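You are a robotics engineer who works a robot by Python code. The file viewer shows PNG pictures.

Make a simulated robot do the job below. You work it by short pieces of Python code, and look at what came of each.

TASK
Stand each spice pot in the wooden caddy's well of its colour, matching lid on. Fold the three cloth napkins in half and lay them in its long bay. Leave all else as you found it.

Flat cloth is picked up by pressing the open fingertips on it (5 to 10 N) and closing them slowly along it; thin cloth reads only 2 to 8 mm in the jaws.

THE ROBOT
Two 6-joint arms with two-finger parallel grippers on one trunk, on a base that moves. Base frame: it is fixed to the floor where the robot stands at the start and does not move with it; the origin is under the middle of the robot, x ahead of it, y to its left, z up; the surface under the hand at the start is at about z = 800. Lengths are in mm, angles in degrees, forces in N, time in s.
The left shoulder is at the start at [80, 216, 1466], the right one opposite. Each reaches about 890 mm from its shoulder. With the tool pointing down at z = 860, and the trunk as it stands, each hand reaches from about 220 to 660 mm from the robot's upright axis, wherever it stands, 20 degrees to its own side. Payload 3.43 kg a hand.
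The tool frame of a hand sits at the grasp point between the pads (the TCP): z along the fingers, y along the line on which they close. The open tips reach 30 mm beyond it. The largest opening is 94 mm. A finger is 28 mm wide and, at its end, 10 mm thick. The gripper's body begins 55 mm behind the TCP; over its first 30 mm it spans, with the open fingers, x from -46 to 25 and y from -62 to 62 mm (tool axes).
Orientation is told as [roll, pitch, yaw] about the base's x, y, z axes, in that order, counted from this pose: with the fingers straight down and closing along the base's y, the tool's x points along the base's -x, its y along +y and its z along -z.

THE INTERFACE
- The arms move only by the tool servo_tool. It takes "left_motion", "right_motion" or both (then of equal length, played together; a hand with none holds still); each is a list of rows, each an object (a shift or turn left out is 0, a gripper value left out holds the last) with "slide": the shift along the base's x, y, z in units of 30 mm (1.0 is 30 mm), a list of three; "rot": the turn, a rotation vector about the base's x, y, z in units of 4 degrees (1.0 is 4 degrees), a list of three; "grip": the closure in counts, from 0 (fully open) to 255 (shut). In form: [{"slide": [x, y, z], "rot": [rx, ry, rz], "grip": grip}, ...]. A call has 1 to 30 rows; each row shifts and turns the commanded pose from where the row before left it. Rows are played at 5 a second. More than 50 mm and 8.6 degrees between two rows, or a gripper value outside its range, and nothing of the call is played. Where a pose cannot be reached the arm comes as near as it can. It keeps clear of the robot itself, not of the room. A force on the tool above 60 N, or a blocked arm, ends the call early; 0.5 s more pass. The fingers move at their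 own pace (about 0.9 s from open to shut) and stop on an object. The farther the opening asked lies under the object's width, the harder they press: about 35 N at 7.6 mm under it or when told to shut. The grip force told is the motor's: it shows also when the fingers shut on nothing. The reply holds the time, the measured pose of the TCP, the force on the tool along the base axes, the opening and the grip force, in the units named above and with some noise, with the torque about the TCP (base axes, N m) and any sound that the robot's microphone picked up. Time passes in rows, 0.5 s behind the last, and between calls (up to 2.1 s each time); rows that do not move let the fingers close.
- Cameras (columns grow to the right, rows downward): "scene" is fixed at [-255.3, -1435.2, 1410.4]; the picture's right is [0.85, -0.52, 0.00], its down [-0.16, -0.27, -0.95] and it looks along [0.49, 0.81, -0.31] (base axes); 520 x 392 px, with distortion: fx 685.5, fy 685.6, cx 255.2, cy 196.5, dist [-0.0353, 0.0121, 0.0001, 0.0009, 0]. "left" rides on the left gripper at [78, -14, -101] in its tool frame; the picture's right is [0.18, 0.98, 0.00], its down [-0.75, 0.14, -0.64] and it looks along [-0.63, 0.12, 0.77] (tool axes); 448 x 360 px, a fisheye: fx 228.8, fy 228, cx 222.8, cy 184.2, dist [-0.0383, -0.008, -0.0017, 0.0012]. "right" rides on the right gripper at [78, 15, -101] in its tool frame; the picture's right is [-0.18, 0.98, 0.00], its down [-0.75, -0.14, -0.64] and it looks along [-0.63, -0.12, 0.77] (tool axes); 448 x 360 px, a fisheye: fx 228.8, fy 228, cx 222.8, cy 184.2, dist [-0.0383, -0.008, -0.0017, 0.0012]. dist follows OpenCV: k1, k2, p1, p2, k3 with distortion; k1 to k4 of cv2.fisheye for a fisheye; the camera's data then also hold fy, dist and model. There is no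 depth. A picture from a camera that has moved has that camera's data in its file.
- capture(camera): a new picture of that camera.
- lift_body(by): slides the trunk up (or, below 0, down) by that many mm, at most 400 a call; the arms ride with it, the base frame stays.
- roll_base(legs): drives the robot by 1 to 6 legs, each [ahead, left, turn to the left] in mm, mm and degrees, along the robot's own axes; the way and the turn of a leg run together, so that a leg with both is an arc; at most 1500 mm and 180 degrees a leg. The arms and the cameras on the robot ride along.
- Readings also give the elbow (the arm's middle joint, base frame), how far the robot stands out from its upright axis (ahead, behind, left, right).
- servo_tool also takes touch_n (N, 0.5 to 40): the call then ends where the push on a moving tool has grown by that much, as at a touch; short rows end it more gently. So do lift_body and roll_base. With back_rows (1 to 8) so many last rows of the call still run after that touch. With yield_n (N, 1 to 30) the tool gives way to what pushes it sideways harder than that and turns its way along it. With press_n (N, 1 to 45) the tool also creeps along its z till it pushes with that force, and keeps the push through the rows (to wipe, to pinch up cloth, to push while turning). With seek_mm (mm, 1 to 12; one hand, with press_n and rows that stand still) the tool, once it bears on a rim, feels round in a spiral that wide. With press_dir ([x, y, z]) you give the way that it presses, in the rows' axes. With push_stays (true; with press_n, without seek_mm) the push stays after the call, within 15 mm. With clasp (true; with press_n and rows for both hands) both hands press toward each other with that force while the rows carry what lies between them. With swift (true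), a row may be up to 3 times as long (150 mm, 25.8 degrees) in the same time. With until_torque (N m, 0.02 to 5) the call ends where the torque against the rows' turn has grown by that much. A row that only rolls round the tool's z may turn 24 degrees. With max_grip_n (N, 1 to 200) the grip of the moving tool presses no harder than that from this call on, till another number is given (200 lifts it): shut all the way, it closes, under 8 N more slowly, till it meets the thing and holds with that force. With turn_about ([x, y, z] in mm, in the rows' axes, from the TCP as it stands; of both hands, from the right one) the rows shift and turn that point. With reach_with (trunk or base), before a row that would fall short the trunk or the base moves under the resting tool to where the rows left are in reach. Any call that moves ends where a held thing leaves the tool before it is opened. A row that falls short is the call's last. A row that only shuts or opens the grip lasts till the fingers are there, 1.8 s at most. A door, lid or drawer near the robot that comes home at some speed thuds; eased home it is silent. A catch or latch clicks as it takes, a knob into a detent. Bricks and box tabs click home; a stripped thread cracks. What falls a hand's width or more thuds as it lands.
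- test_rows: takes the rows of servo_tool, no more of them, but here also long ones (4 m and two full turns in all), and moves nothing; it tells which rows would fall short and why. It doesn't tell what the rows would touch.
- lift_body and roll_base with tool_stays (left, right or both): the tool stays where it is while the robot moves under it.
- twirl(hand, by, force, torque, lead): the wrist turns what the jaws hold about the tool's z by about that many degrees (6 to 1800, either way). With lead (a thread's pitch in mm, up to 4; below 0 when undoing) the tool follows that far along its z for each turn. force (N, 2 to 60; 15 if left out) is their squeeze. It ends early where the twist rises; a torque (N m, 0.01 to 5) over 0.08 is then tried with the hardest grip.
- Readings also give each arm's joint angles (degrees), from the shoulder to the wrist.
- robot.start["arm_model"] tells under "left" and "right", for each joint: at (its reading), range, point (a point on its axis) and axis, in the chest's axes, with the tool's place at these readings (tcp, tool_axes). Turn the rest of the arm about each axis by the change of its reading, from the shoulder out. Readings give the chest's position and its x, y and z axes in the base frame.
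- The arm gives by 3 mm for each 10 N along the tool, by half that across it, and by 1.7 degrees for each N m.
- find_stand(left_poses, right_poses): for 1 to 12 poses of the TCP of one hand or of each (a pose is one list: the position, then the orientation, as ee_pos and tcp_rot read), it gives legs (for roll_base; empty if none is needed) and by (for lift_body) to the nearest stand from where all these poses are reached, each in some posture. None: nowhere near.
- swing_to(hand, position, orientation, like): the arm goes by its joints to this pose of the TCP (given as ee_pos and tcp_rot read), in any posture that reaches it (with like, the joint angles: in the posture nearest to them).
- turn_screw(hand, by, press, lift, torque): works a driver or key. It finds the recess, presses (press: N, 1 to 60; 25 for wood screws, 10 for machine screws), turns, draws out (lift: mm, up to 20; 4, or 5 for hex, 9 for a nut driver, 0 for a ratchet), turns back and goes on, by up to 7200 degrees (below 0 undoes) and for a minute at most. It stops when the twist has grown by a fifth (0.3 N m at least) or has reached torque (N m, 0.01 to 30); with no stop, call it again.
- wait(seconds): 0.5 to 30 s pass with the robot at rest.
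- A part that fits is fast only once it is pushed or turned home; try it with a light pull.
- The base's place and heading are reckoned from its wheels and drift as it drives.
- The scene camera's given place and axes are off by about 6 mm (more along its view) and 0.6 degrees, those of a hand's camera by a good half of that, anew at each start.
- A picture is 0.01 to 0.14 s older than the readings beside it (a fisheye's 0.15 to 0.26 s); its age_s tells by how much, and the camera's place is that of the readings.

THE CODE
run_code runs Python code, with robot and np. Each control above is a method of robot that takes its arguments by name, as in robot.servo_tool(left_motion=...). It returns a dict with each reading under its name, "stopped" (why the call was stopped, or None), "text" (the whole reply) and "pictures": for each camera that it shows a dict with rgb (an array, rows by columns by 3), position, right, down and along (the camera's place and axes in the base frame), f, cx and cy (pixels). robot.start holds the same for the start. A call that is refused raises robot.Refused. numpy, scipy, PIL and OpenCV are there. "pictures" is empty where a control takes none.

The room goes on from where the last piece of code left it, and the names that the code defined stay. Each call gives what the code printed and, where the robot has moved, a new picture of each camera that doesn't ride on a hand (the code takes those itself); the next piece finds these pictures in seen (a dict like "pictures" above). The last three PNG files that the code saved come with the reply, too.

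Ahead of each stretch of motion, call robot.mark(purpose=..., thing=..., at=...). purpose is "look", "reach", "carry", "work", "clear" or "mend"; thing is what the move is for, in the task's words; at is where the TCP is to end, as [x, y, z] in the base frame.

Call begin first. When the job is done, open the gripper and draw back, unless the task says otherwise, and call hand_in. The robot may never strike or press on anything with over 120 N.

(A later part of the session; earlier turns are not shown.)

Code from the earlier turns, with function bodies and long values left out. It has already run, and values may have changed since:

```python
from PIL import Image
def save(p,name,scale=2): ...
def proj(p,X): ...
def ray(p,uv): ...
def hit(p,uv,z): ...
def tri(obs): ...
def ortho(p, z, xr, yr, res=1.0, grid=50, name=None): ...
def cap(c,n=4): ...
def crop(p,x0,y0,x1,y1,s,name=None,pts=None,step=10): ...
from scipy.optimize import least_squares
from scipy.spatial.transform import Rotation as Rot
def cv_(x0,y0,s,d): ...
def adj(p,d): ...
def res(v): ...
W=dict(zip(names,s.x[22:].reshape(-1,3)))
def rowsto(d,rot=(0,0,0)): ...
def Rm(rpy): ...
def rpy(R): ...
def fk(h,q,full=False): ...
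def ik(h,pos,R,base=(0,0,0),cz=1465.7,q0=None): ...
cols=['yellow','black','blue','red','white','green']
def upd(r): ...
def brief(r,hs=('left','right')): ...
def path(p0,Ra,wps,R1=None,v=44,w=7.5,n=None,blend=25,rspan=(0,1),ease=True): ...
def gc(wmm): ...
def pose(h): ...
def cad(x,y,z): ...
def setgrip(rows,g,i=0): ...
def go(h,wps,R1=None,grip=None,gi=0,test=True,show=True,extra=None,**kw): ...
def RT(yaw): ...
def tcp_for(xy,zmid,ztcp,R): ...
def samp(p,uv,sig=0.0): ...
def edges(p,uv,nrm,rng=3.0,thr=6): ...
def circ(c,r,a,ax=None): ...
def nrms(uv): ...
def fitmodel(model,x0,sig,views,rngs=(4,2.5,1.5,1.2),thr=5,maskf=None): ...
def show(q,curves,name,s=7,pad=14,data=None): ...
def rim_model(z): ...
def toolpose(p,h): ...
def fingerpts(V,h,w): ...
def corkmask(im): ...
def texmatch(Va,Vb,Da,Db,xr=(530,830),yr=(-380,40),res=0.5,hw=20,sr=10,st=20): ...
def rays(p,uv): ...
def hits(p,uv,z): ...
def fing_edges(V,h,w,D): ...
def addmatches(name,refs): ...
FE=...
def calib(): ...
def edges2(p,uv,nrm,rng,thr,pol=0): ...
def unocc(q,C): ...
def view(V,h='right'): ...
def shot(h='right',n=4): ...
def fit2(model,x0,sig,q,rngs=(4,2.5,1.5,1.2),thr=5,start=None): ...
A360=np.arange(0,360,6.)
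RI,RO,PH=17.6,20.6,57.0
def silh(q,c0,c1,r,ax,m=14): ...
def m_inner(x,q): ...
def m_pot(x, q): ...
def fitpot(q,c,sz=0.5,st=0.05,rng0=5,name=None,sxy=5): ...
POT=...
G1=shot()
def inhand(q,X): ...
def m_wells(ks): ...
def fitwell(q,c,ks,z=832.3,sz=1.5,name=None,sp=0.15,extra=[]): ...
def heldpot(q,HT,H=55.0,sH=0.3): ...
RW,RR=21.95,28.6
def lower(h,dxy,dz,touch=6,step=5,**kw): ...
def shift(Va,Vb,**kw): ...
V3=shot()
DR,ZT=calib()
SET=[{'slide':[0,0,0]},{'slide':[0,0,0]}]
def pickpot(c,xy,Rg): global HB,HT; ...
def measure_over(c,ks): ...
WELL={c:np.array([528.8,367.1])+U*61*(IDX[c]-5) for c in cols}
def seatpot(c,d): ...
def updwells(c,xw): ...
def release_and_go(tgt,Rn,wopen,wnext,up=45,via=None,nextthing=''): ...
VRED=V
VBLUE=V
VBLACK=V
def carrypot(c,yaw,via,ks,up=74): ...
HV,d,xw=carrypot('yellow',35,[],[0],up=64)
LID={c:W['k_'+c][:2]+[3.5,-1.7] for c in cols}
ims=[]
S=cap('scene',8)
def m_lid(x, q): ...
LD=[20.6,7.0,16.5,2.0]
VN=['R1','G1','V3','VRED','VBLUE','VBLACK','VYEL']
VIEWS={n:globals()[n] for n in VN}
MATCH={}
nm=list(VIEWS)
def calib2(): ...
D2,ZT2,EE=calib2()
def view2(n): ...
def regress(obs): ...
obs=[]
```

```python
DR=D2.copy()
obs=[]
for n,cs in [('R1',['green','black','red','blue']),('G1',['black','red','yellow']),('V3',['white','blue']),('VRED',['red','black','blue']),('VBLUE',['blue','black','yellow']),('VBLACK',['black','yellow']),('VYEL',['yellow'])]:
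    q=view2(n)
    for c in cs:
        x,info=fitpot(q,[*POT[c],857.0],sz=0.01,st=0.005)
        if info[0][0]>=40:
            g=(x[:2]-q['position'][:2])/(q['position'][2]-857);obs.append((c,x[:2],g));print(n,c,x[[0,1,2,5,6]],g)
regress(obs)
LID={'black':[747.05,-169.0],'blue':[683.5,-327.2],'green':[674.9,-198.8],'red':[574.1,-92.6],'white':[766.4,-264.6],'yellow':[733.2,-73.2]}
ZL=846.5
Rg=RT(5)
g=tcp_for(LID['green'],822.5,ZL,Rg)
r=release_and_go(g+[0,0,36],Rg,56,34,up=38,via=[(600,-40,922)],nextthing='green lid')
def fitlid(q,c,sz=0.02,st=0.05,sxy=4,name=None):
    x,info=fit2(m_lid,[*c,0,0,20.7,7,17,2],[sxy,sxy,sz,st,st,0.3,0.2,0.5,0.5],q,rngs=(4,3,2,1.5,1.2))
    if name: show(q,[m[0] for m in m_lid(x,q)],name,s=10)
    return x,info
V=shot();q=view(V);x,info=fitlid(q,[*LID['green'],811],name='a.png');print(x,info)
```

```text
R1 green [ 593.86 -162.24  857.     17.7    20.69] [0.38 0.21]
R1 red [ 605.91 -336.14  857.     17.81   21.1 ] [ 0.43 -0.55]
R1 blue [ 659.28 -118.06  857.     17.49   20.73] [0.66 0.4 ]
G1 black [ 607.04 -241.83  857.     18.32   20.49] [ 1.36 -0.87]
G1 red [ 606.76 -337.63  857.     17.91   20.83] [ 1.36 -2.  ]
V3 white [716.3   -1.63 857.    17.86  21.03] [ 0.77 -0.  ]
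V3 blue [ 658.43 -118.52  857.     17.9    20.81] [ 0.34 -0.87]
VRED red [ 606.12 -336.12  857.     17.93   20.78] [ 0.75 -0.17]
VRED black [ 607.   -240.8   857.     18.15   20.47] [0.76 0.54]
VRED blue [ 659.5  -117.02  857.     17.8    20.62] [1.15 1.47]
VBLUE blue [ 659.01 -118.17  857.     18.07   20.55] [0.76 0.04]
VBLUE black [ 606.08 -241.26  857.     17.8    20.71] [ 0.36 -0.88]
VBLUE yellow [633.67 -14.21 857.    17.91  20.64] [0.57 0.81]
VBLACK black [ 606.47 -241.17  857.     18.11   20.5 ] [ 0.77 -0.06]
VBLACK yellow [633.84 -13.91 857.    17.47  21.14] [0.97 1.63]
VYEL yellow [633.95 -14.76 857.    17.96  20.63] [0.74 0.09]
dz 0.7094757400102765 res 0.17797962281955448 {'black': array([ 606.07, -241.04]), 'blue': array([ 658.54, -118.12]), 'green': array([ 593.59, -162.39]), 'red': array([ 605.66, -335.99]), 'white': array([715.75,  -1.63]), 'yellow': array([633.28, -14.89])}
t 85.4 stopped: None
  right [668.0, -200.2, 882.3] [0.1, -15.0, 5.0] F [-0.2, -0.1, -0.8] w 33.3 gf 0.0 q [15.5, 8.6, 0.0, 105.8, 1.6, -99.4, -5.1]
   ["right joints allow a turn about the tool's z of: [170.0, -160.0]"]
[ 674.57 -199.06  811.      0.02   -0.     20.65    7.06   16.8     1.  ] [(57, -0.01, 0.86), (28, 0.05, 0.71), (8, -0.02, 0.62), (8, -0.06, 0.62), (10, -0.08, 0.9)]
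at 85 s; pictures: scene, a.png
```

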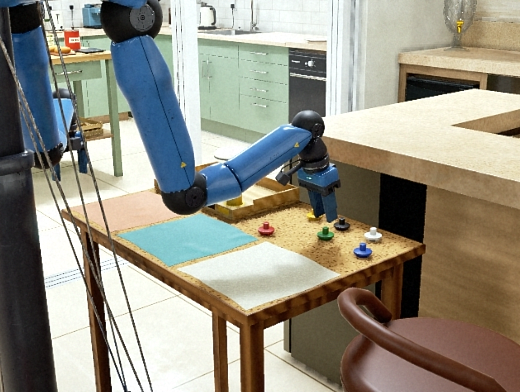

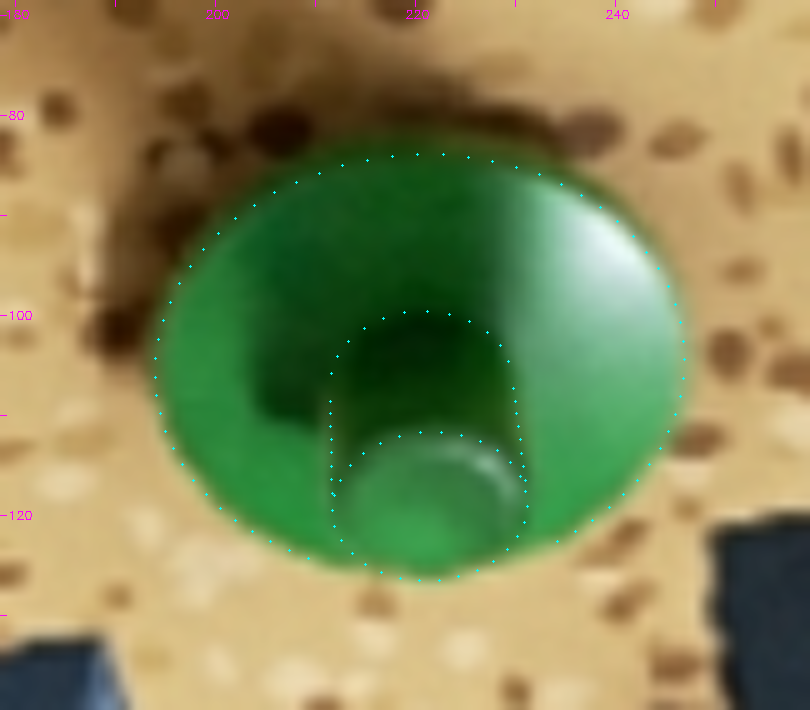

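```python
ZR=868.8
def picklid(c,xy,Rg):
    global HD
    g=tcp_for(xy,822.5,ZL,Rg)
    robot.mark(purpose='reach',thing=c+' lid',at=list(g))
    r=go('right',[g+[0,0,16],g],Rg,v=20,extra=[{'grip':255}],max_grip_n=30)
    assert 10<r['right_grip_width']<16 and r['stopped'] is None
    V=shot();q=view(V);t,R=q['tool']
    x,info=fitlid(q,[*xy,811],sxy=2,st=0.5,name='b.png');print('gripped',x,info)
    HD=inhand(q,x[:3]);print('in hand',HD,inhand(q,[*xy,811]));return V
def m_rim(x,q):
    d=q['position']-x[:3];a0=np.degrees(np.arctan2(d[1],d[0]))
    return [(circ(x[:3],x[3],A360),x[:3],1),(circ(x[:3],x[4],A360),x[:3],0)]
def over_lid(c):
    V=shot();q=view(V);t,R=q['tool'];pr=t+R@HD
    xl,info=fitlid(q,pr,sxy=1.5,sz=0.2,st=1.0);print('lid',xl,info,'pred',pr)
    q['cyl']=[(xl[:2],21.5,xl[2]-3,xl[2]+1),(xl[:2],17.5,xl[2]-11.5,xl[2]-3)]
    x,info=fit2(m_inner,[*WELL[c],ZR,18.05],[3,3,0.02,0.05],q,rngs=(4,3,1.5))
    xr,info=fit2(m_pot,[*WELL[c],ZR,0,0,18.05,RO,35.8],[3,3,0.02,0.05,0.05,0.15,0.1,2],q,rngs=(2,1.5,1.2),start=[*x[:3],0,0,18.05,RO,35.8])
    print('rim',x,xr,info,'well',WELL[c])
    xw,info=fit2(lambda x,q:[(circ(x[:3],RR,np.degrees(np.arctan2(q['position'][1]-x[1],q['position'][0]-x[0]))+np.linspace(-90,90,40)),x[:3],0)],[*WELL[c],833.1],[3,3,0.05],q);print('ring',xw,info)
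    show(q,[m[0] for m in m_lid(xl,q)]+[m[0] for m in m_rim(xr[[0,1,2,5,6]],q)],'a.png',s=10,pad=20)
    d=xr[:2]-xl[:2];print('offset',d);return V,d,xl,xr
def carrylid(c,yaw,via):
    Rw=RT(yaw);tgt=np.array([*WELL[c],ZR+30])-Rw@HD;p0,_=pose('right')
    robot.mark(purpose='carry',thing=c+' lid',at=list(tgt-[0,0,27]))
    r=go('right',via+[tgt],Rw,blend=40,rspan=(0.1,0.95),extra=SET)
    return over_lid(c)
GV=picklid('green',x[:2],Rg)
p0,_=pose('right')
HV,d,xl,xr=carrylid('green',60,[p0+[0,0,45],(610,-10,936)])
```

```text
t 87.8 stopped: None
  right [668.3, -199.1, 846.5] [-0.4, -15.1, 5.2] F [0.6, -1.3, -0.8] w 13.5 gf 29.7 q [15.1, 7.2, 0.0, 100.9, 1.0, -93.0, -5.1]
   ["right joints allow a turn about the tool's z of: [170.0, -160.0]"]
gripped [ 674.03 -198.26  811.     -0.09    4.78   20.6     7.47   16.24    2.  ] [(24, -0.03, 0.83), (13, -0.01, 0.85), (0, 0, 0), (0, 0, 0), (0, 0, 0)]
in hand [ 3.65  0.52 35.61] [ 3.2  -0.32 35.73]
t 91.6 stopped: None
  right [526.2, 361.6, 934.4] [0.3, -15.0, 60.0] F [0.4, -0.6, -0.9] w 13.5 gf 29.1 q [-46.5, 42.1, 0.0, 61.8, -0.1, -88.9, 1.5]
   ["right joints allow a turn about the tool's z of: [170.0, -170.0]"]
lid [529.21 366.87 898.83  -3.92   2.61  20.72   6.9   16.63  -0.19] [(21, 0.01, 0.9), (19, -0.02, 0.74), (2, 0.17, 1.0), (0, 0, 0), (1, -0.03, 1.0)] pred [528.86 367.14 898.84]
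rim [529.   366.8  868.8   18.04] [529.06 366.86 868.8    0.     0.    18.08  20.52  39.24] [(34, 0.01, 0.91), (10, -0.33, 0.4), (7, 0.6, 0.29), (11, -0.0, 0.82), (13, -0.17, 0.46), (22, -0.2, 0.41)] well [528.8 367.1]
ring [529.36 367.15 833.1 ] [(40, -0.02, 1.0)]
offset [-0.15 -0.  ]
at 92 s; pictures: scene, b.png, a.png
```

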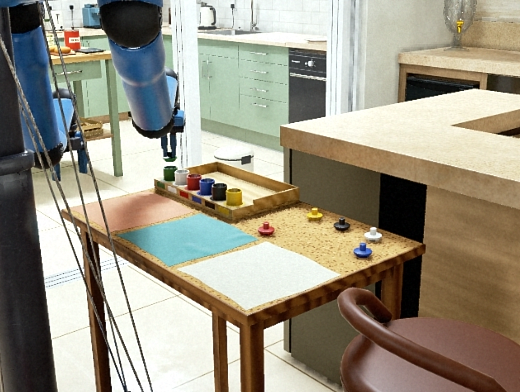

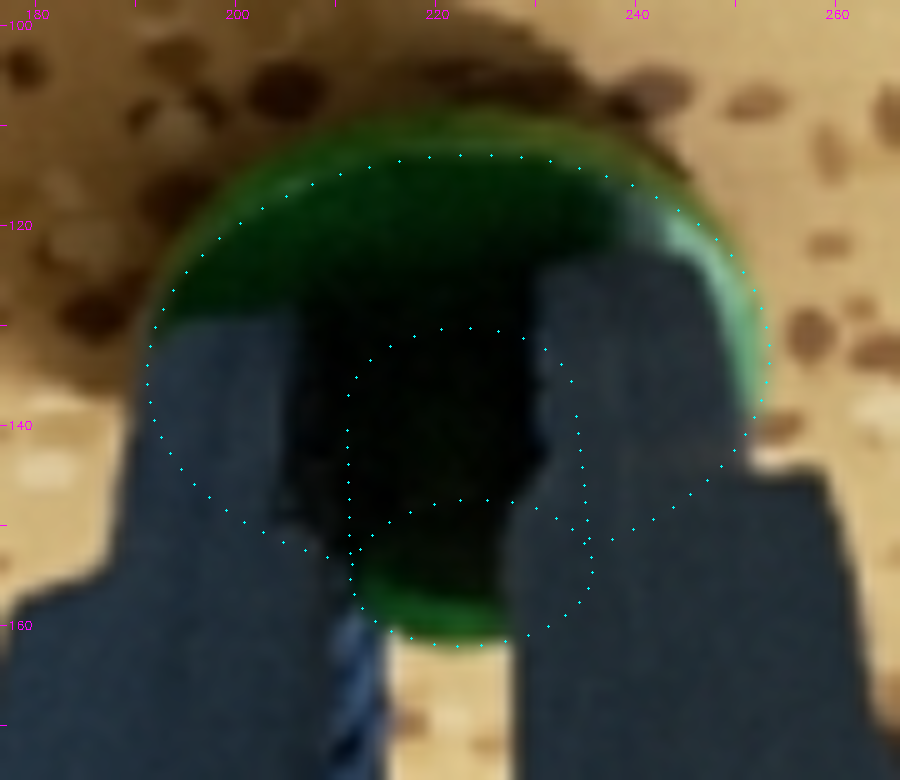

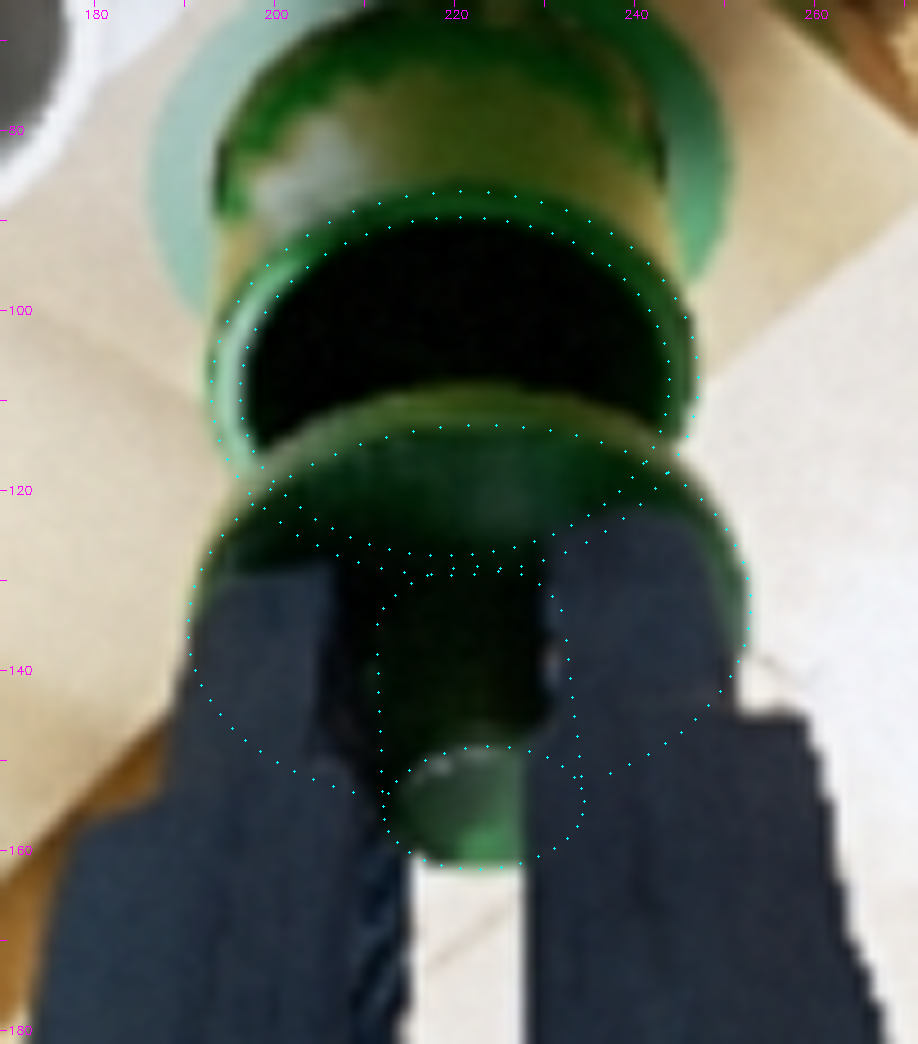

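```python
q=view(HV);ims=[]
def enh(q,g=0.55):
    e=dict(q);e['rgb']=(255*(q['rgb']/255.)**g).astype(np.uint8);return e
for st in (0.01,5):
    x,info=fit2(m_lid,[*xl[:3],0,0,20.65,7.05,16.8,1.5],[1.5,1.5,3,st,st,0.05,0.05,0.1,0.1],q,rngs=(3,2,1.5,1.2));print(x,info)
    ims.append(crop(enh(q),180,100,265,175,8,pts=np.concatenate([m[0] for m in m_lid(x,q)])))
qq=view(GV)
ims.append(crop(enh(qq),180,100,265,175,8,pts=np.concatenate([m[0] for m in m_lid(np.array([674.57,-198.3,811,0,0,20.65,7.05,16.8,1.5]),qq)])))
ims.append(crop(enh(view(V)),180,65,265,140,8))
Image.fromarray(np.vstack([np.hstack(ims[:2]),np.hstack(ims[2:])])).save('a.png')
S=cap('scene',8);crop(S,150,125,210,190,16,'b.png')
```

```text
[530.12 367.49 898.87  -0.     0.    20.65   6.38  16.79   1.49] [(20, 0.04, 0.75), (21, 0.06, 0.71), (3, -0.16, 1.0), (0, 0, 0), (1, -1.29, 0.0)]
[529.2  366.84 898.46  -4.76   2.96  20.66   7.03  16.79   1.51] [(23, -0.04, 0.83), (19, -0.01, 0.79), (3, 0.31, 1.0), (0, 0, 0), (1, 0.56, 0.0)]
at 92 s; pictures: a.png, b.png
```

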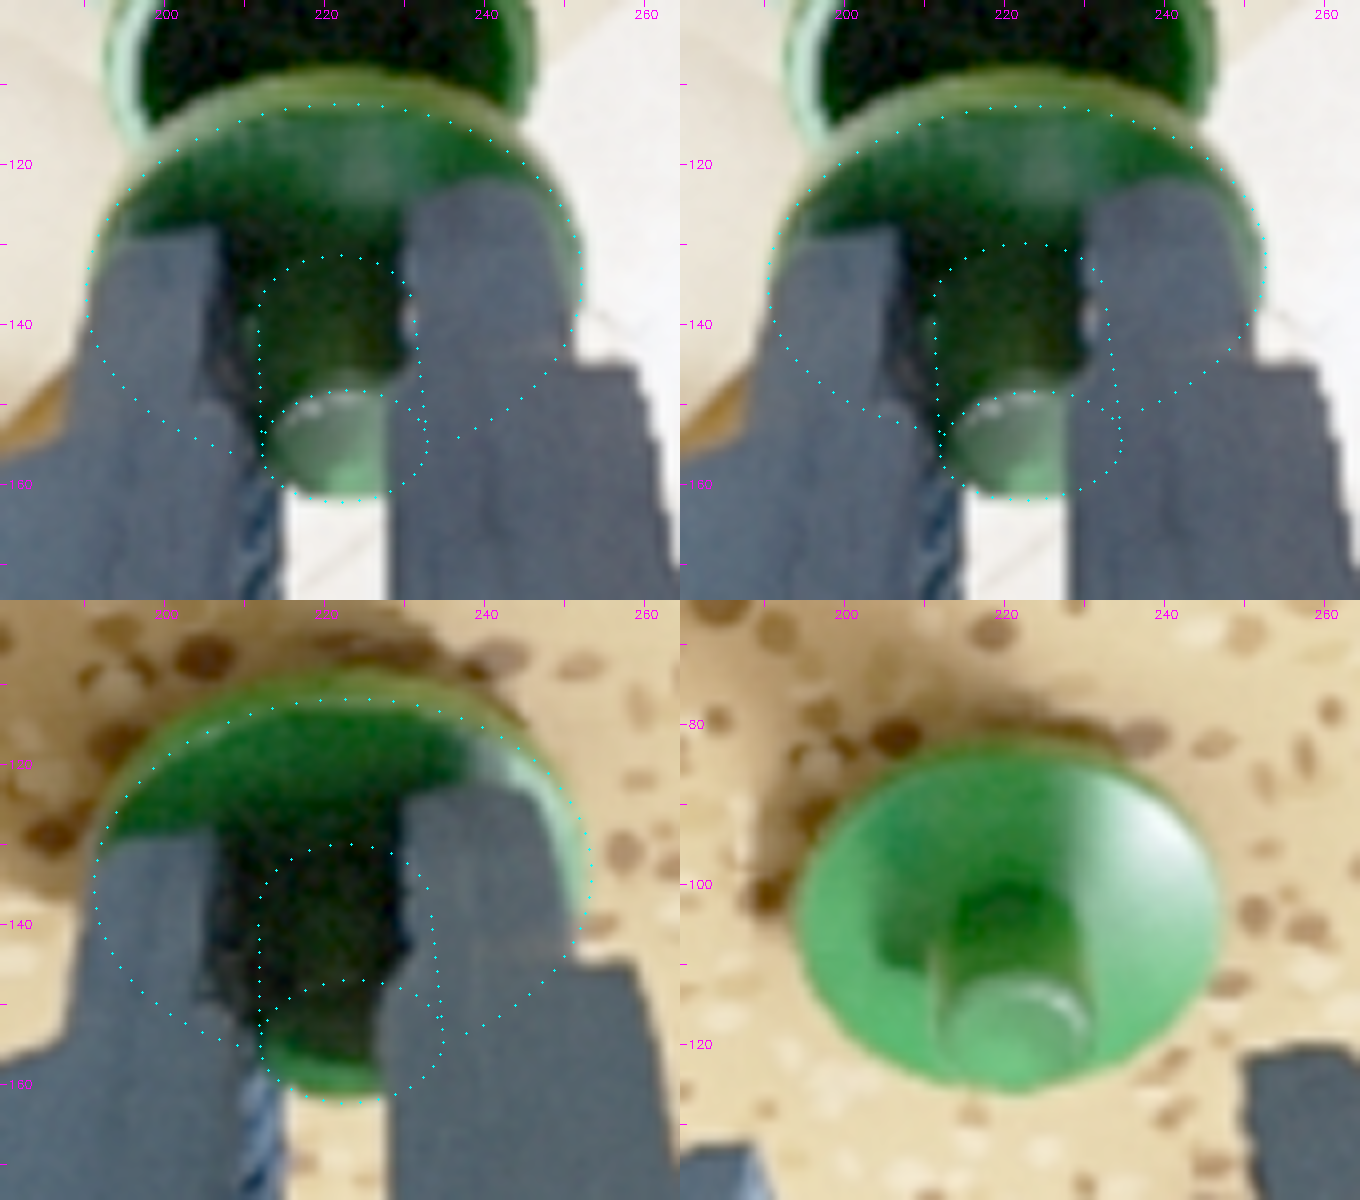

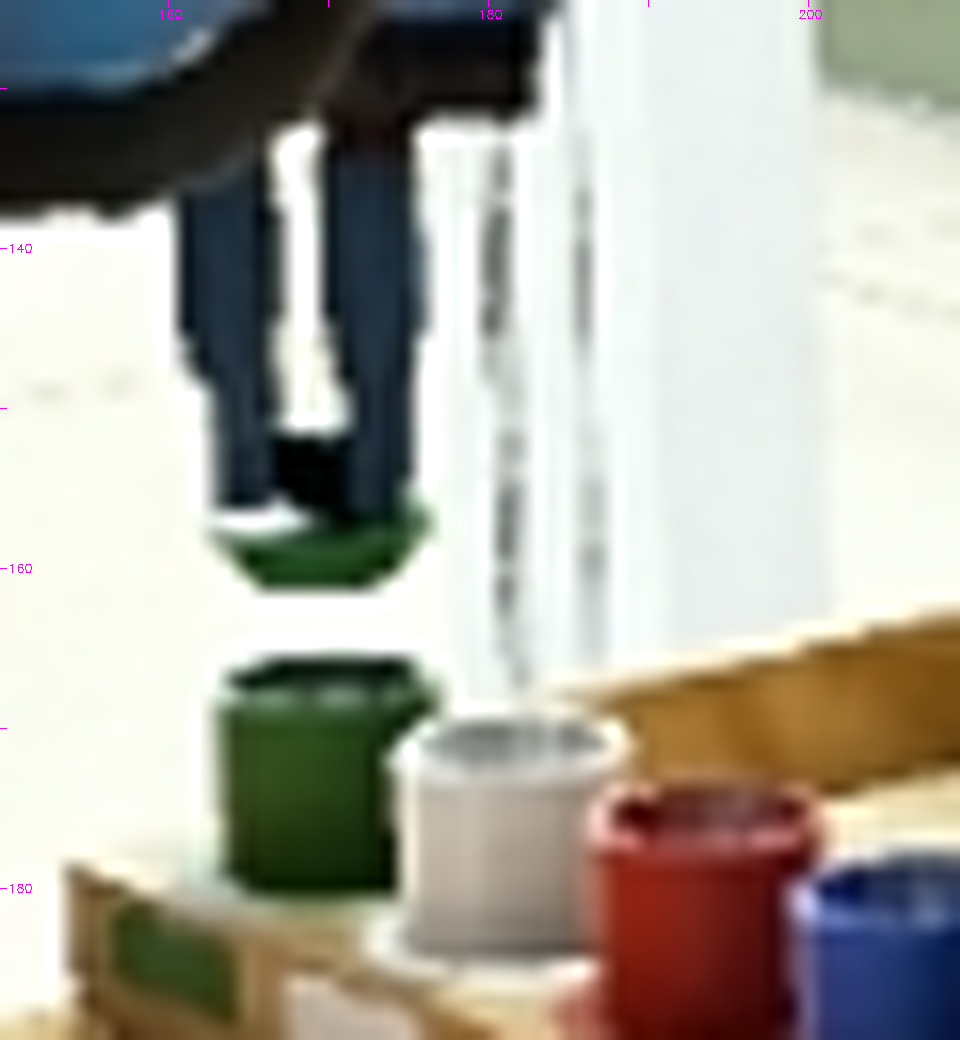

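```python
HD=np.array([3.2,0.3,35.7])
r=lower('right',[-0.3,-0.5],31,touch=8,step=4)
p,R=pose('right');print('disc',p+R@HD)
V=shot();q=view(V);crop(enh(q),170,70,275,175,8,'a.png')
S=cap('scene',8);crop(S,150,125,210,190,12,'b.png')
```

```text
t 93.5 stopped: None
  right [526.3, 361.5, 907.2] [0.2, -15.3, 60.0] F [-0.2, -1.9, 5.8] w 13.5 gf 29.5 q [-46.5, 41.6, 0.0, 57.6, -0.2, -84.1, 1.5]
   ["right joints allow a turn about the tool's z of: [170.0, -170.0]"]
disc [529.1  367.2  871.92]
at 94 s; pictures: scene, a.png, b.png
```

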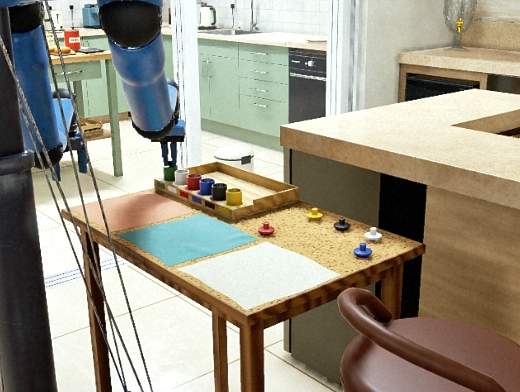

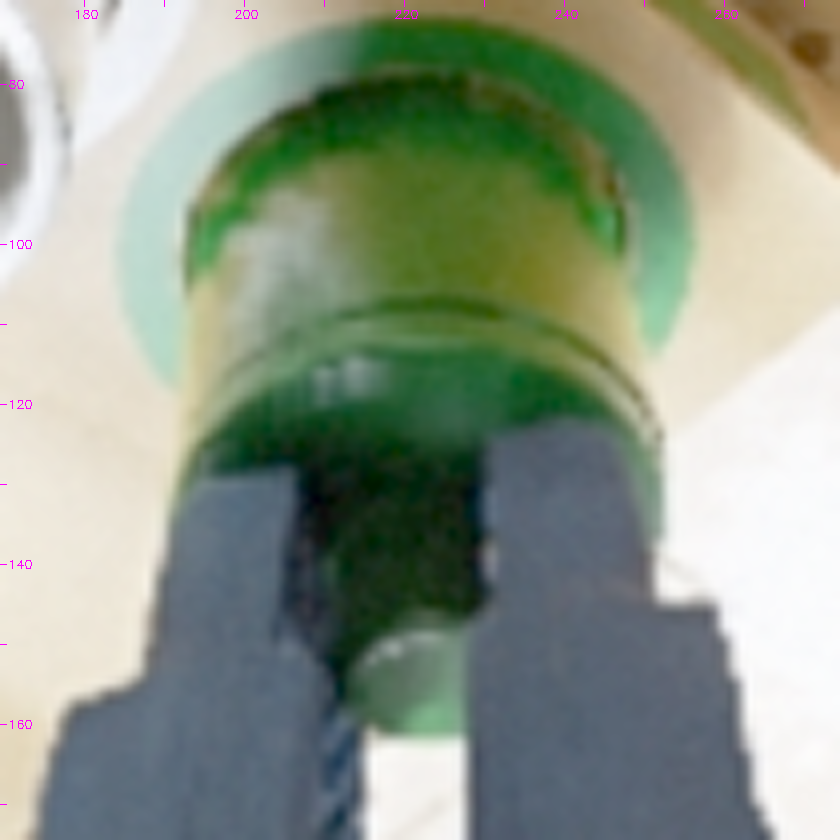

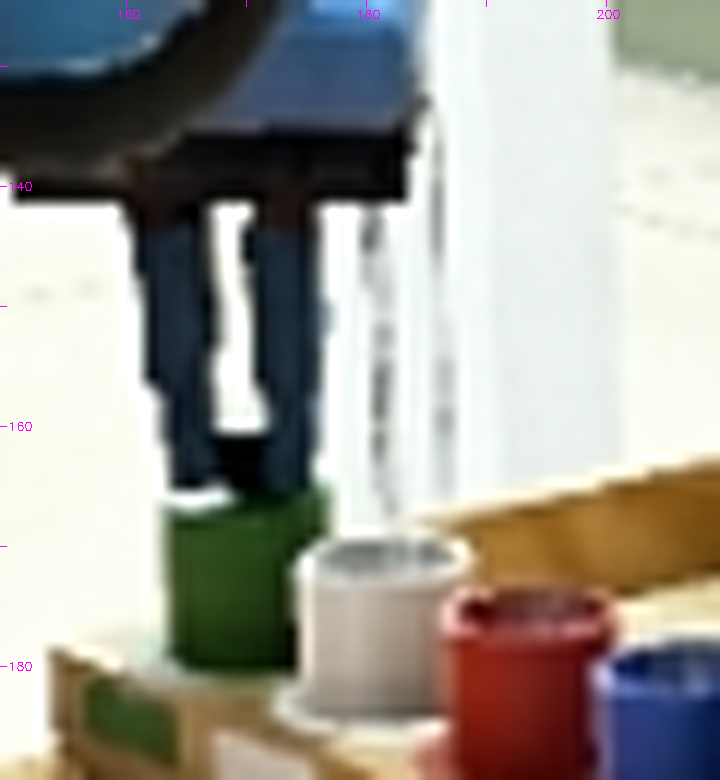

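```python
robot.mark(purpose='work',thing='green lid',at=list(p))
r=upd(robot.servo_tool(right_motion=[{'slide':[0,0,-2.5/30]}]*2+SET));brief(r,('right',))
p,R=pose('right');print('disc',p+R@HD)
Vp=shot();q=view(Vp);crop(enh(q),170,70,275,175,8,'a.png')
```

```text
t 94.5 stopped: None
  right [526.3, 361.7, 907.2] [0.1, -15.4, 60.0] F [-0.7, -3.5, 14.8] w 13.5 gf 30.2 q [-46.5, 41.7, 0.0, 57.5, -0.3, -83.9, 1.5]
   ["right joints allow a turn about the tool's z of: [170.0, -170.0]"]
disc [529.18 367.42 871.93]
at 95 s; pictures: scene, a.png
```

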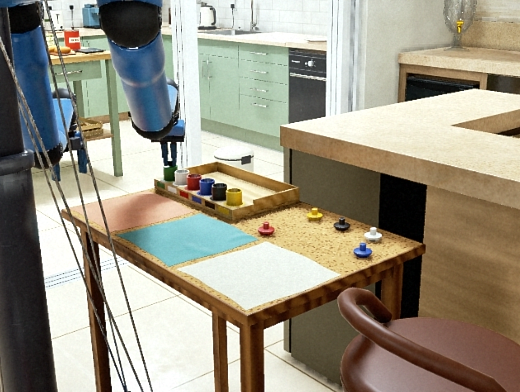

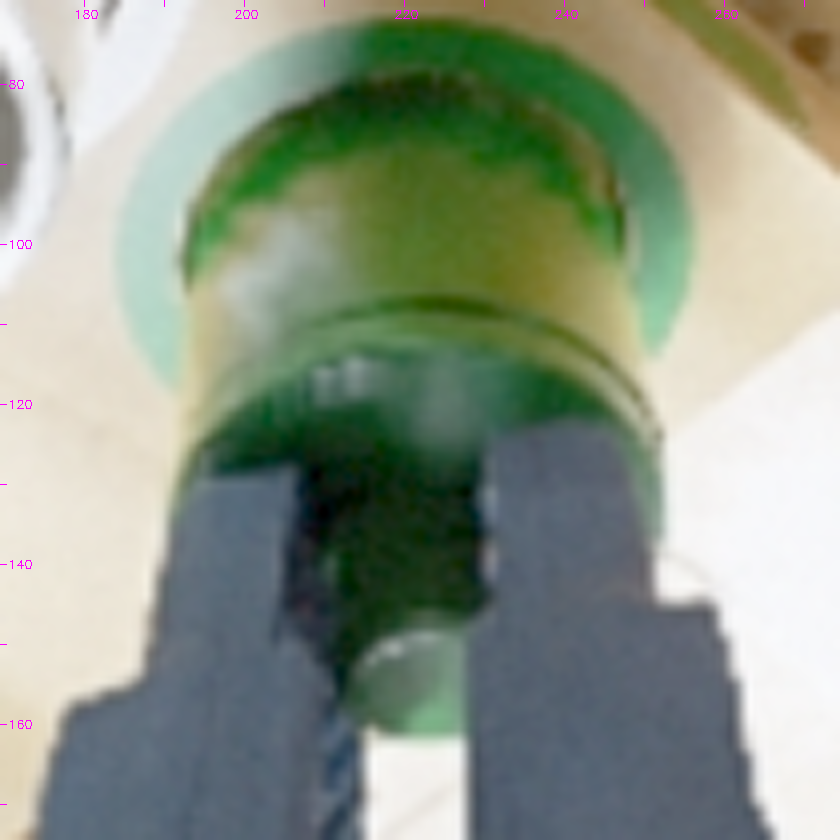

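```python
def release_lid(tgt,Rn,unload,via,nextthing,wopen=34,up=30):
    p0,Ra=pose('right')
    rows=path(p0,Ra,[p0+[0,0,up+10]]+via+[tgt],Rn,blend=25,rspan=(0.12,0.92))
    rows=[{'slide':[0,0,unload/30.]},{'grip':gc(wopen)}]+rows+SET
    t=robot.test_rows(right_motion=rows)['text']
    if not t.startswith('every'): raise RuntimeError(t)
    robot.mark(purpose='reach',thing=nextthing,at=list(tgt))
    r=upd(robot.servo_tool(right_motion=rows));brief(r,('right',));return r
Rg=RT(8)
g=tcp_for(LID['white'],822.5,ZL,Rg)
r=release_lid(g+[0,0,32],Rg,8.3,[(640,20,930)],'white lid')
V=shot();q=view(V);x,info=fitlid(q,[*LID['white'],811],name='a.png');print(x,info);save(V,'b.png',2)
```

```text
t 99.6 stopped: None
  right [759.3, -266.0, 878.1] [-0.2, -14.6, 8.3] F [0.0, -1.1, -1.6] w 34.3 gf 0.0 q [23.3, 23.6, 0.0, 83.4, 3.9, -93.0, -16.0]
   ["right joints allow a turn about the tool's z of: [180.0, -150.0]"]
[ 766.73 -264.93  811.      0.01   -0.02   21.43    7.31   17.23    1.89] [(59, -0.11, 0.61), (24, -0.21, 0.83), (8, 0.1, 0.88), (7, 0.11, 0.71), (8, -0.03, 0.75)]
at 100 s; pictures: scene, a.png, b.png
```

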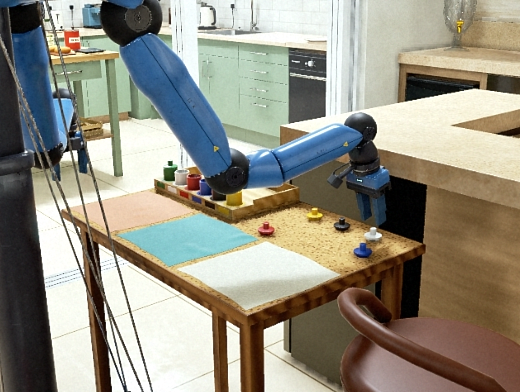

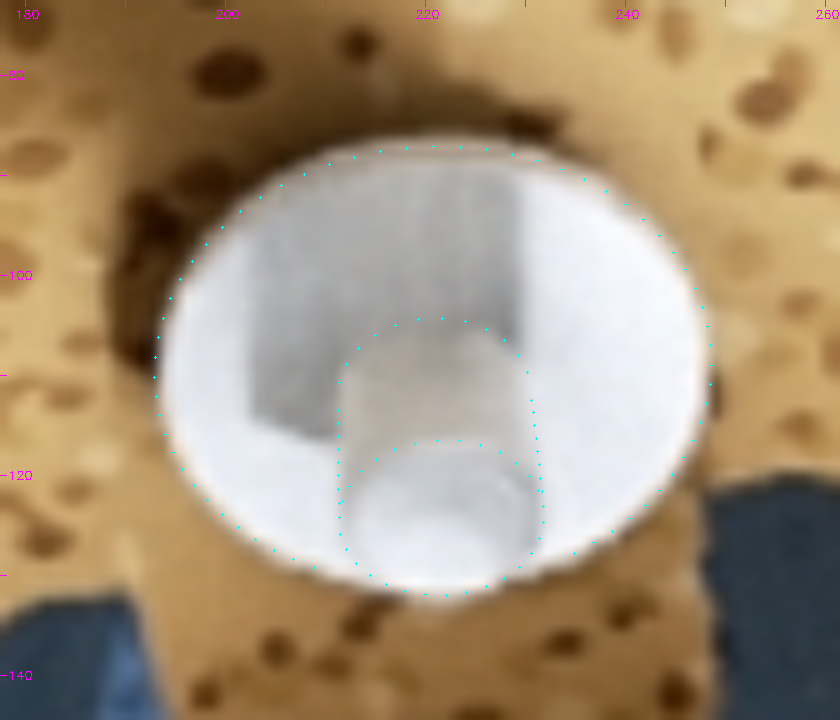

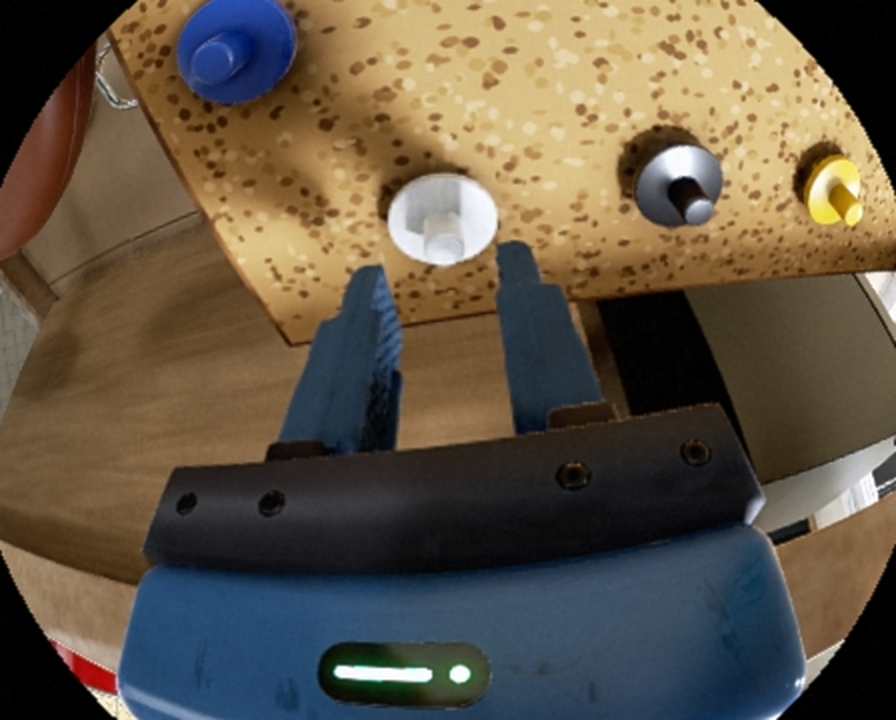

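```python
def picklid(c,xy,Rg):
    global HD
    g=tcp_for(xy,822.5,ZL,Rg)
    robot.mark(purpose='reach',thing=c+' lid',at=list(g))
    r=go('right',[g+[0,0,16],g],Rg,v=20,extra=[{'grip':255}],max_grip_n=30)
    assert 10<r['right_grip_width']<16 and r['stopped'] is None
    V=shot();q=view(V)
    HD=inhand(q,[*xy,811]);print('in hand',HD);HD[1]=0.3;return V
def over_lid(c):
    V=shot();q=view(V);t,R=q['tool'];pr=t+R@HD
    xl=np.r_[pr,0,0,20.65,7.05,16.8,1.5]
    q['cyl']=[(xl[:2],21.5,xl[2]-3,xl[2]+1),(xl[:2],17.5,xl[2]-11.5,xl[2]-3)]
    x,info=fit2(m_inner,[*WELL[c],ZR,18.05],[3,3,0.02,0.05],q,rngs=(4,3,1.5))
    xr,info=fit2(m_pot,[*WELL[c],ZR,0,0,18.05,RO,38],[3,3,0.02,0.05,0.05,0.15,0.1,2],q,rngs=(2,1.5,1.2),start=[*x[:3],0,0,18.05,RO,38])
    print('lid',pr,'rim',x,xr,info,'well',WELL[c])
    xw,info=fit2(lambda x,q:[(circ(x[:3],RR,np.degrees(np.arctan2(q['position'][1]-x[1],q['position'][0]-x[0]))+np.linspace(-90,90,40)),x[:3],0)],[*WELL[c],833.1],[3,3,0.05],q);print('ring',xw,info)
    show(enh(q,0.7),[m[0] for m in m_lid(xl,q)]+[m[0] for m in m_rim(xr[[0,1,2,5,6]],q)],'a.png',s=8,pad=20)
    d=xr[:2]-xl[:2];print('offset',d);return V,d,xl,xr
GV=picklid('white',x[:2],Rg)
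p0,_=pose('right')
HV,d,xl,xr=carrylid('white',55,[p0+[0,0,48],(645,0,936)])
```

```text
t 101.7 stopped: None
  right [760.6, -265.8, 846.0] [0.2, -14.8, 7.7] F [0.5, -0.2, -1.0] w 13.5 gf 28.9 q [23.3, 23.0, 0.0, 78.5, 4.2, -87.4, -15.8]
   ["right joints allow a turn about the tool's z of: [180.0, -150.0]"]
in hand [ 3.14 -0.13 35.29]
t 105.8 stopped: None
  right [534.0, 302.4, 933.5] [0.1, -15.2, 54.8] F [1.2, -1.9, -1.3] w 13.5 gf 28.7 q [-43.4, 33.3, 0.0, 77.5, -0.9, -95.6, 3.3]
   ["right joints allow a turn about the tool's z of: [170.0, -170.0]"]
lid [537.82 307.92 898.57] rim [539.54 307.87 868.8   18.03] [539.19 307.51 868.8   -0.01  -0.01  17.67  20.65  40.25] [(34, -0.01, 0.91), (9, 0.09, 0.56), (13, -0.45, 0.38), (12, -0.09, 0.83), (10, 0.12, 0.9), (22, -0.02, 0.77)] well [537.78 306.86]
ring [539.1 307.4 833.1] [(40, -0.04, 1.0)]
offset [ 1.37 -0.41]
at 106 s; pictures: scene, a.png
```

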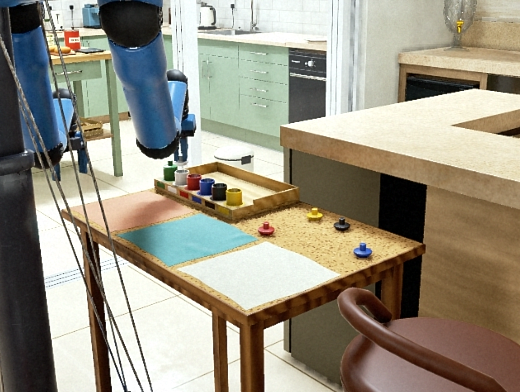

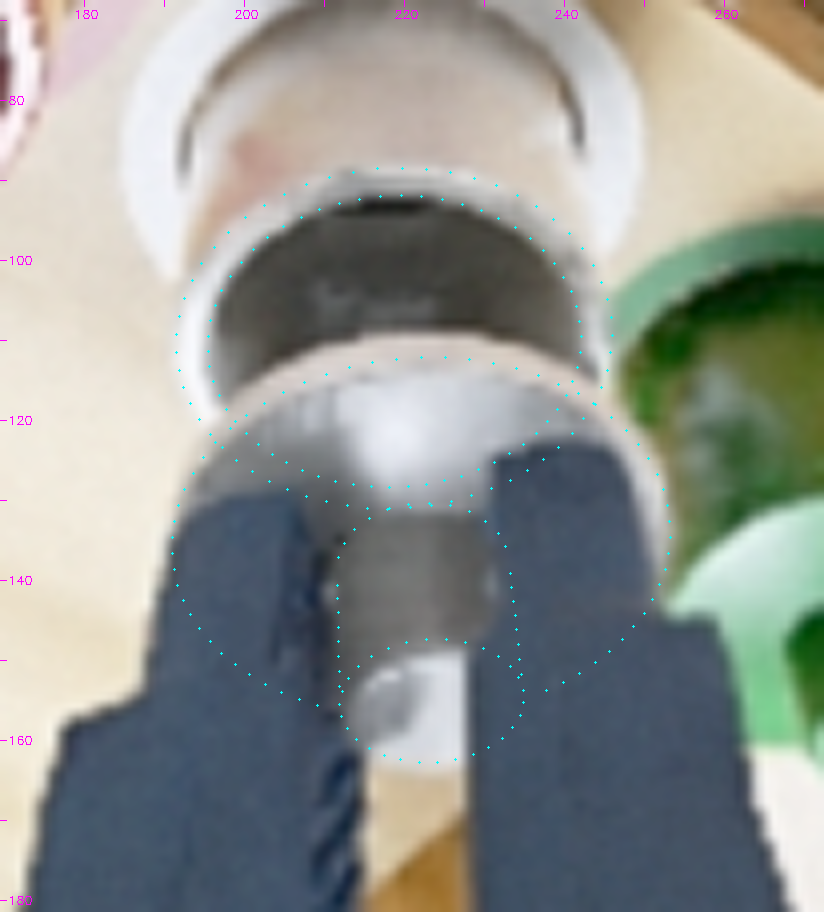

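```python
def seatlid(c,d,xl):
    p0,R=pose('right');dz=xl[2]-871.9+6
    r=lower('right',d,dz,touch=15,step=4.2)
    p,R=pose('right');zd=(p+R@HD)[2];print('disc z',zd)
    V=shot();crop(enh(view(V),0.7),170,70,275,175,6,'c.png')
    assert zd<873
    return 0 if r['stopped'] else max(0,p[2]-(p0[2]-dz))
ul=seatlid('white',[1.05,-0.7],xl)
Rg=RT(18)
g=tcp_for(LID['red'],822.5,ZL,Rg)
r=release_lid(g+[0,0,32],Rg,ul,[(565,10,930)],'red lid')
V=shot();q=view(V);x,info=fitlid(q,[*LID['red'],811],name='b.png');print(x,info)
assert np.linalg.norm(x[:2]-LID['red'])<2.5
GV=picklid('red',x[:2],Rg)
p0,_=pose('right')
HV,d,xl,xr=carrylid('red',50,[p0+[0,0,50],(560,10,934)])
```

```text
t 107.7 stopped: None
  right [535.1, 301.2, 906.2] [0.0, -15.3, 54.8] F [0.0, -2.5, 10.1] w 13.5 gf 28.3 q [-43.2, 32.3, 0.0, 74.0, -0.9, -91.0, 3.2]
   ["right joints allow a turn about the tool's z of: [170.0, -170.0]"]
disc z 871.32797755659
t 111.6 stopped: None
  right [567.7, -94.9, 878.7] [0.3, -14.9, 18.0] F [1.0, -0.8, -1.7] w 33.7 gf 0.1 q [-1.7, -4.4, 0.0, 120.2, 0.6, -101.0, -1.2]
   ["right joints allow a turn about the tool's z of: [170.0, -170.0]"]
[573.96 -94.21 811.     1.09   0.01  20.51   7.34  16.59   1.72] [(54, -0.0, 0.85), (28, 0.08, 0.86), (8, -0.75, 0.12), (8, -0.42, 0.5), (11, -0.11, 1.0)]
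t 113.6 stopped: None
  right [567.7, -95.9, 846.8] [-0.3, -15.1, 18.1] F [-0.5, -1.4, 0.6] w 13.5 gf 29.0 q [-1.9, -6.0, 0.0, 115.8, 0.1, -94.7, -1.3]
   ["right joints allow a turn about the tool's z of: [170.0, -170.0]"]
in hand [ 3.15 -0.15 36.16]
t 116.5 stopped: None
  right [543.9, 242.3, 934.4] [0.2, -14.6, 50.1] F [0.4, -1.1, -1.8] w 13.5 gf 29.1 q [-39.2, 26.6, 0.0, 89.1, -0.9, -101.1, 3.8]
   ["right joints allow a turn about the tool's z of: [160.0, -170.0]"]
lid [547.84 247.47 898.41] rim [547.32 246.43 868.8   17.95] [547.28 246.23 868.8   -0.01  -0.01  17.85  20.75  38.69] [(34, 0.01, 0.91), (10, 0.09, 0.8), (2, -0.95, 0.0), (11, -0.13, 0.55), (12, -0.02, 0.33), (22, -0.06, 0.91)] well [547.26 246.9 ]
ring [547.36 246.92 833.1 ] [(40, 0.02, 1.0)]
offset [-0.56 -1.24]
at 117 s; pictures: scene, c.png, b.png, a.png
```

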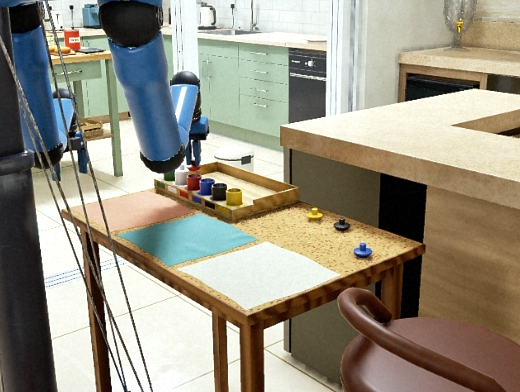

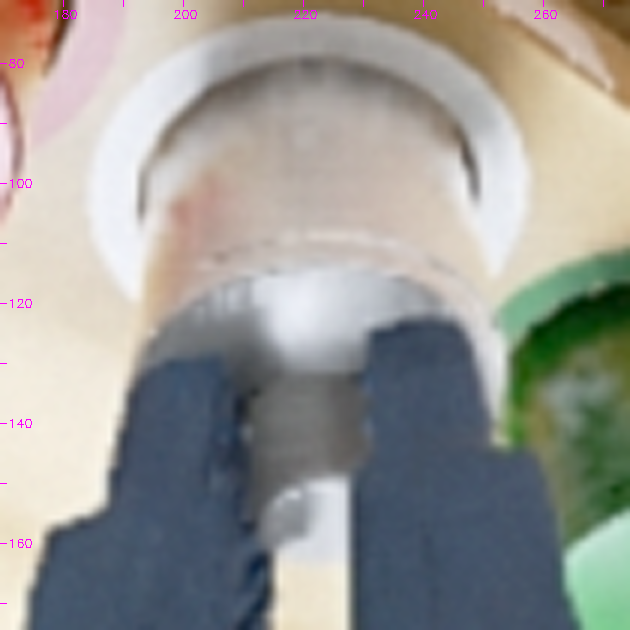

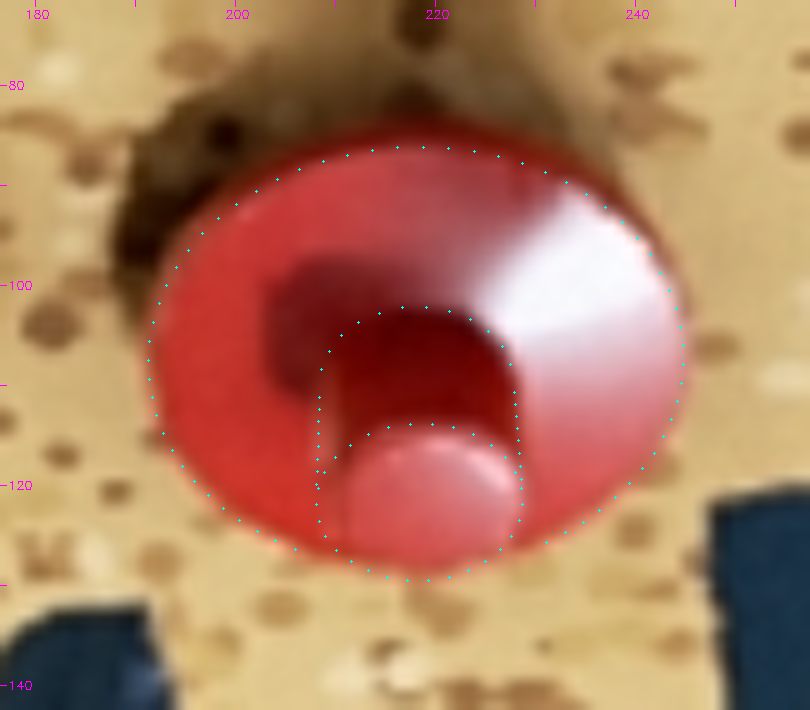

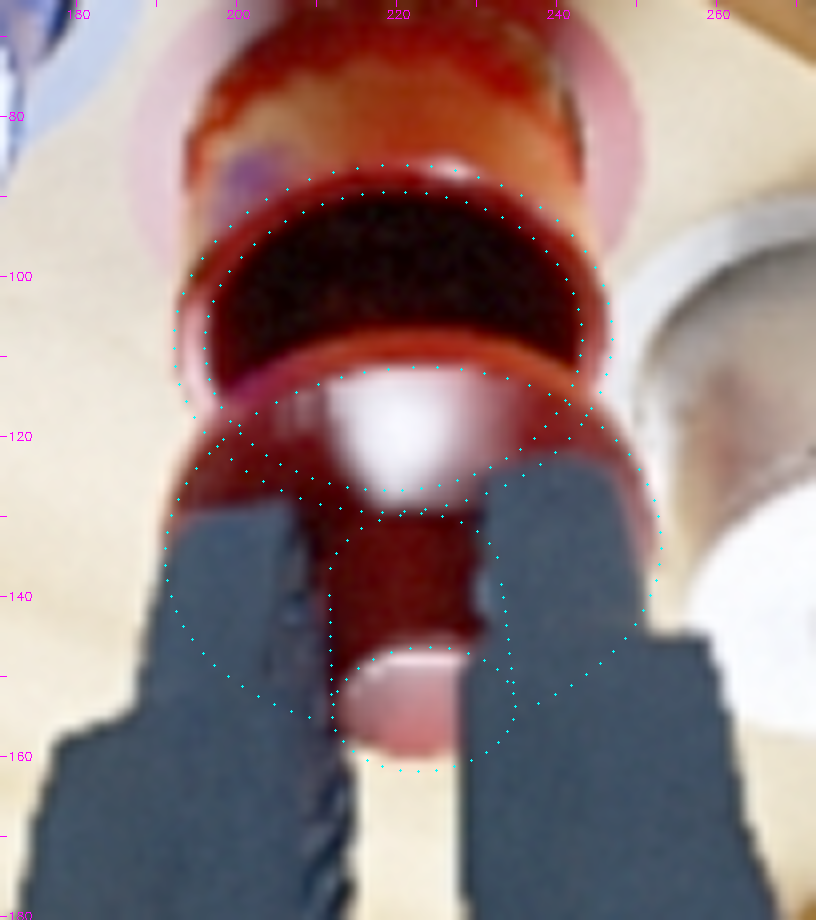

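```python
ul=seatlid('red',[-0.3,-0.9],xl)
Rg=RT(-3)
g=tcp_for(LID['blue'],822.5,ZL,Rg)
r=release_lid(g+[0,0,32],Rg,ul,[(600,0,930)],'blue lid')
V=shot();q=view(V);x,info=fitlid(q,[*LID['blue'],811],name='b.png');print(x,info)
assert np.linalg.norm(x[:2]-LID['blue'])<2.5
GV=picklid('blue',x[:2],Rg)
p0,_=pose('right')
HV,d,xl,xr=carrylid('blue',45,[p0+[0,0,48],(600,-10,935)])
```

```text
t 119.0 stopped: stopped in row 8 (right hand): the force on the tool changed by as much as was asked; the commanded pose now lies on the row's line, as far along as the tool got
  right [543.6, 241.5, 909.0] [0.1, -15.2, 50.0] F [1.1, -0.9, 1.4] w 13.5 gf 29.3 q [-39.2, 25.0, 0.0, 86.9, -1.0, -96.7, 3.8]
   ["right joints allow a turn about the tool's z of: [160.0, -170.0]", "stopped in row 8 (right hand): the force on the tool changed by as much as was asked; the commanded pose now lies on the row's line, as far along as the tool got"]
disc z 873.2814010618233
Traceback (most recent call last):
  File "code48", line 2, in <module>
    ul=seatlid('red',[-0.3,-0.9],xl)
  File "code47", line 7, in seatlid
    assert zd<873
           ^^^^^^
AssertionError
at 119 s; pictures: scene, c.png
```

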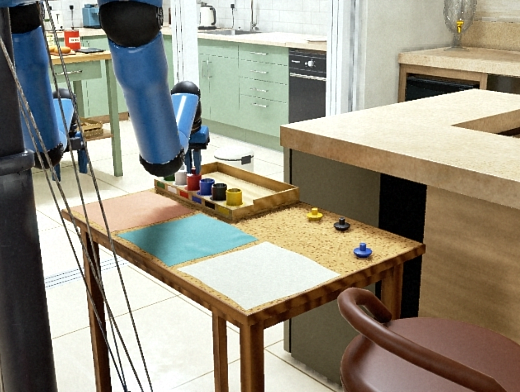

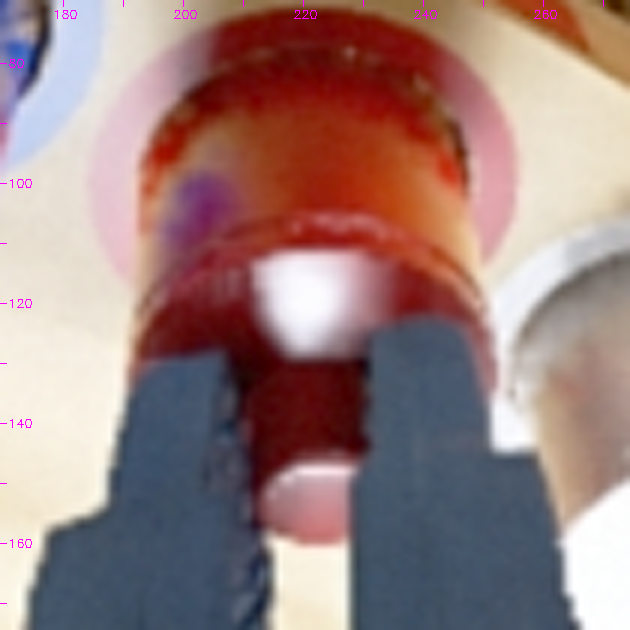

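```python
p0,R=pose('right')
robot.mark(purpose='work',thing='red lid',at=list(p0-[0,0,1]))
r=upd(robot.servo_tool(right_motion=[{'slide':[0,0,-3/30]}]*2+SET));brief(r,('right',))
p,R=pose('right');print('disc',p+R@HD);ul=p[2]-(p0[2]-6)
V=shot();crop(enh(view(V),0.7),170,70,275,175,6,'c.png')
```

```text
t 119.9 stopped: None
  right [543.2, 241.3, 908.9] [0.1, -15.4, 50.0] F [-0.5, -1.9, 12.1] w 13.5 gf 29.3 q [-39.2, 24.9, 0.0, 86.9, -1.0, -96.5, 3.9]
   ["right joints allow a turn about the tool's z of: [160.0, -170.0]"]
disc [547.14 246.56 873.2 ]
at 120 s; pictures: scene, c.png
```

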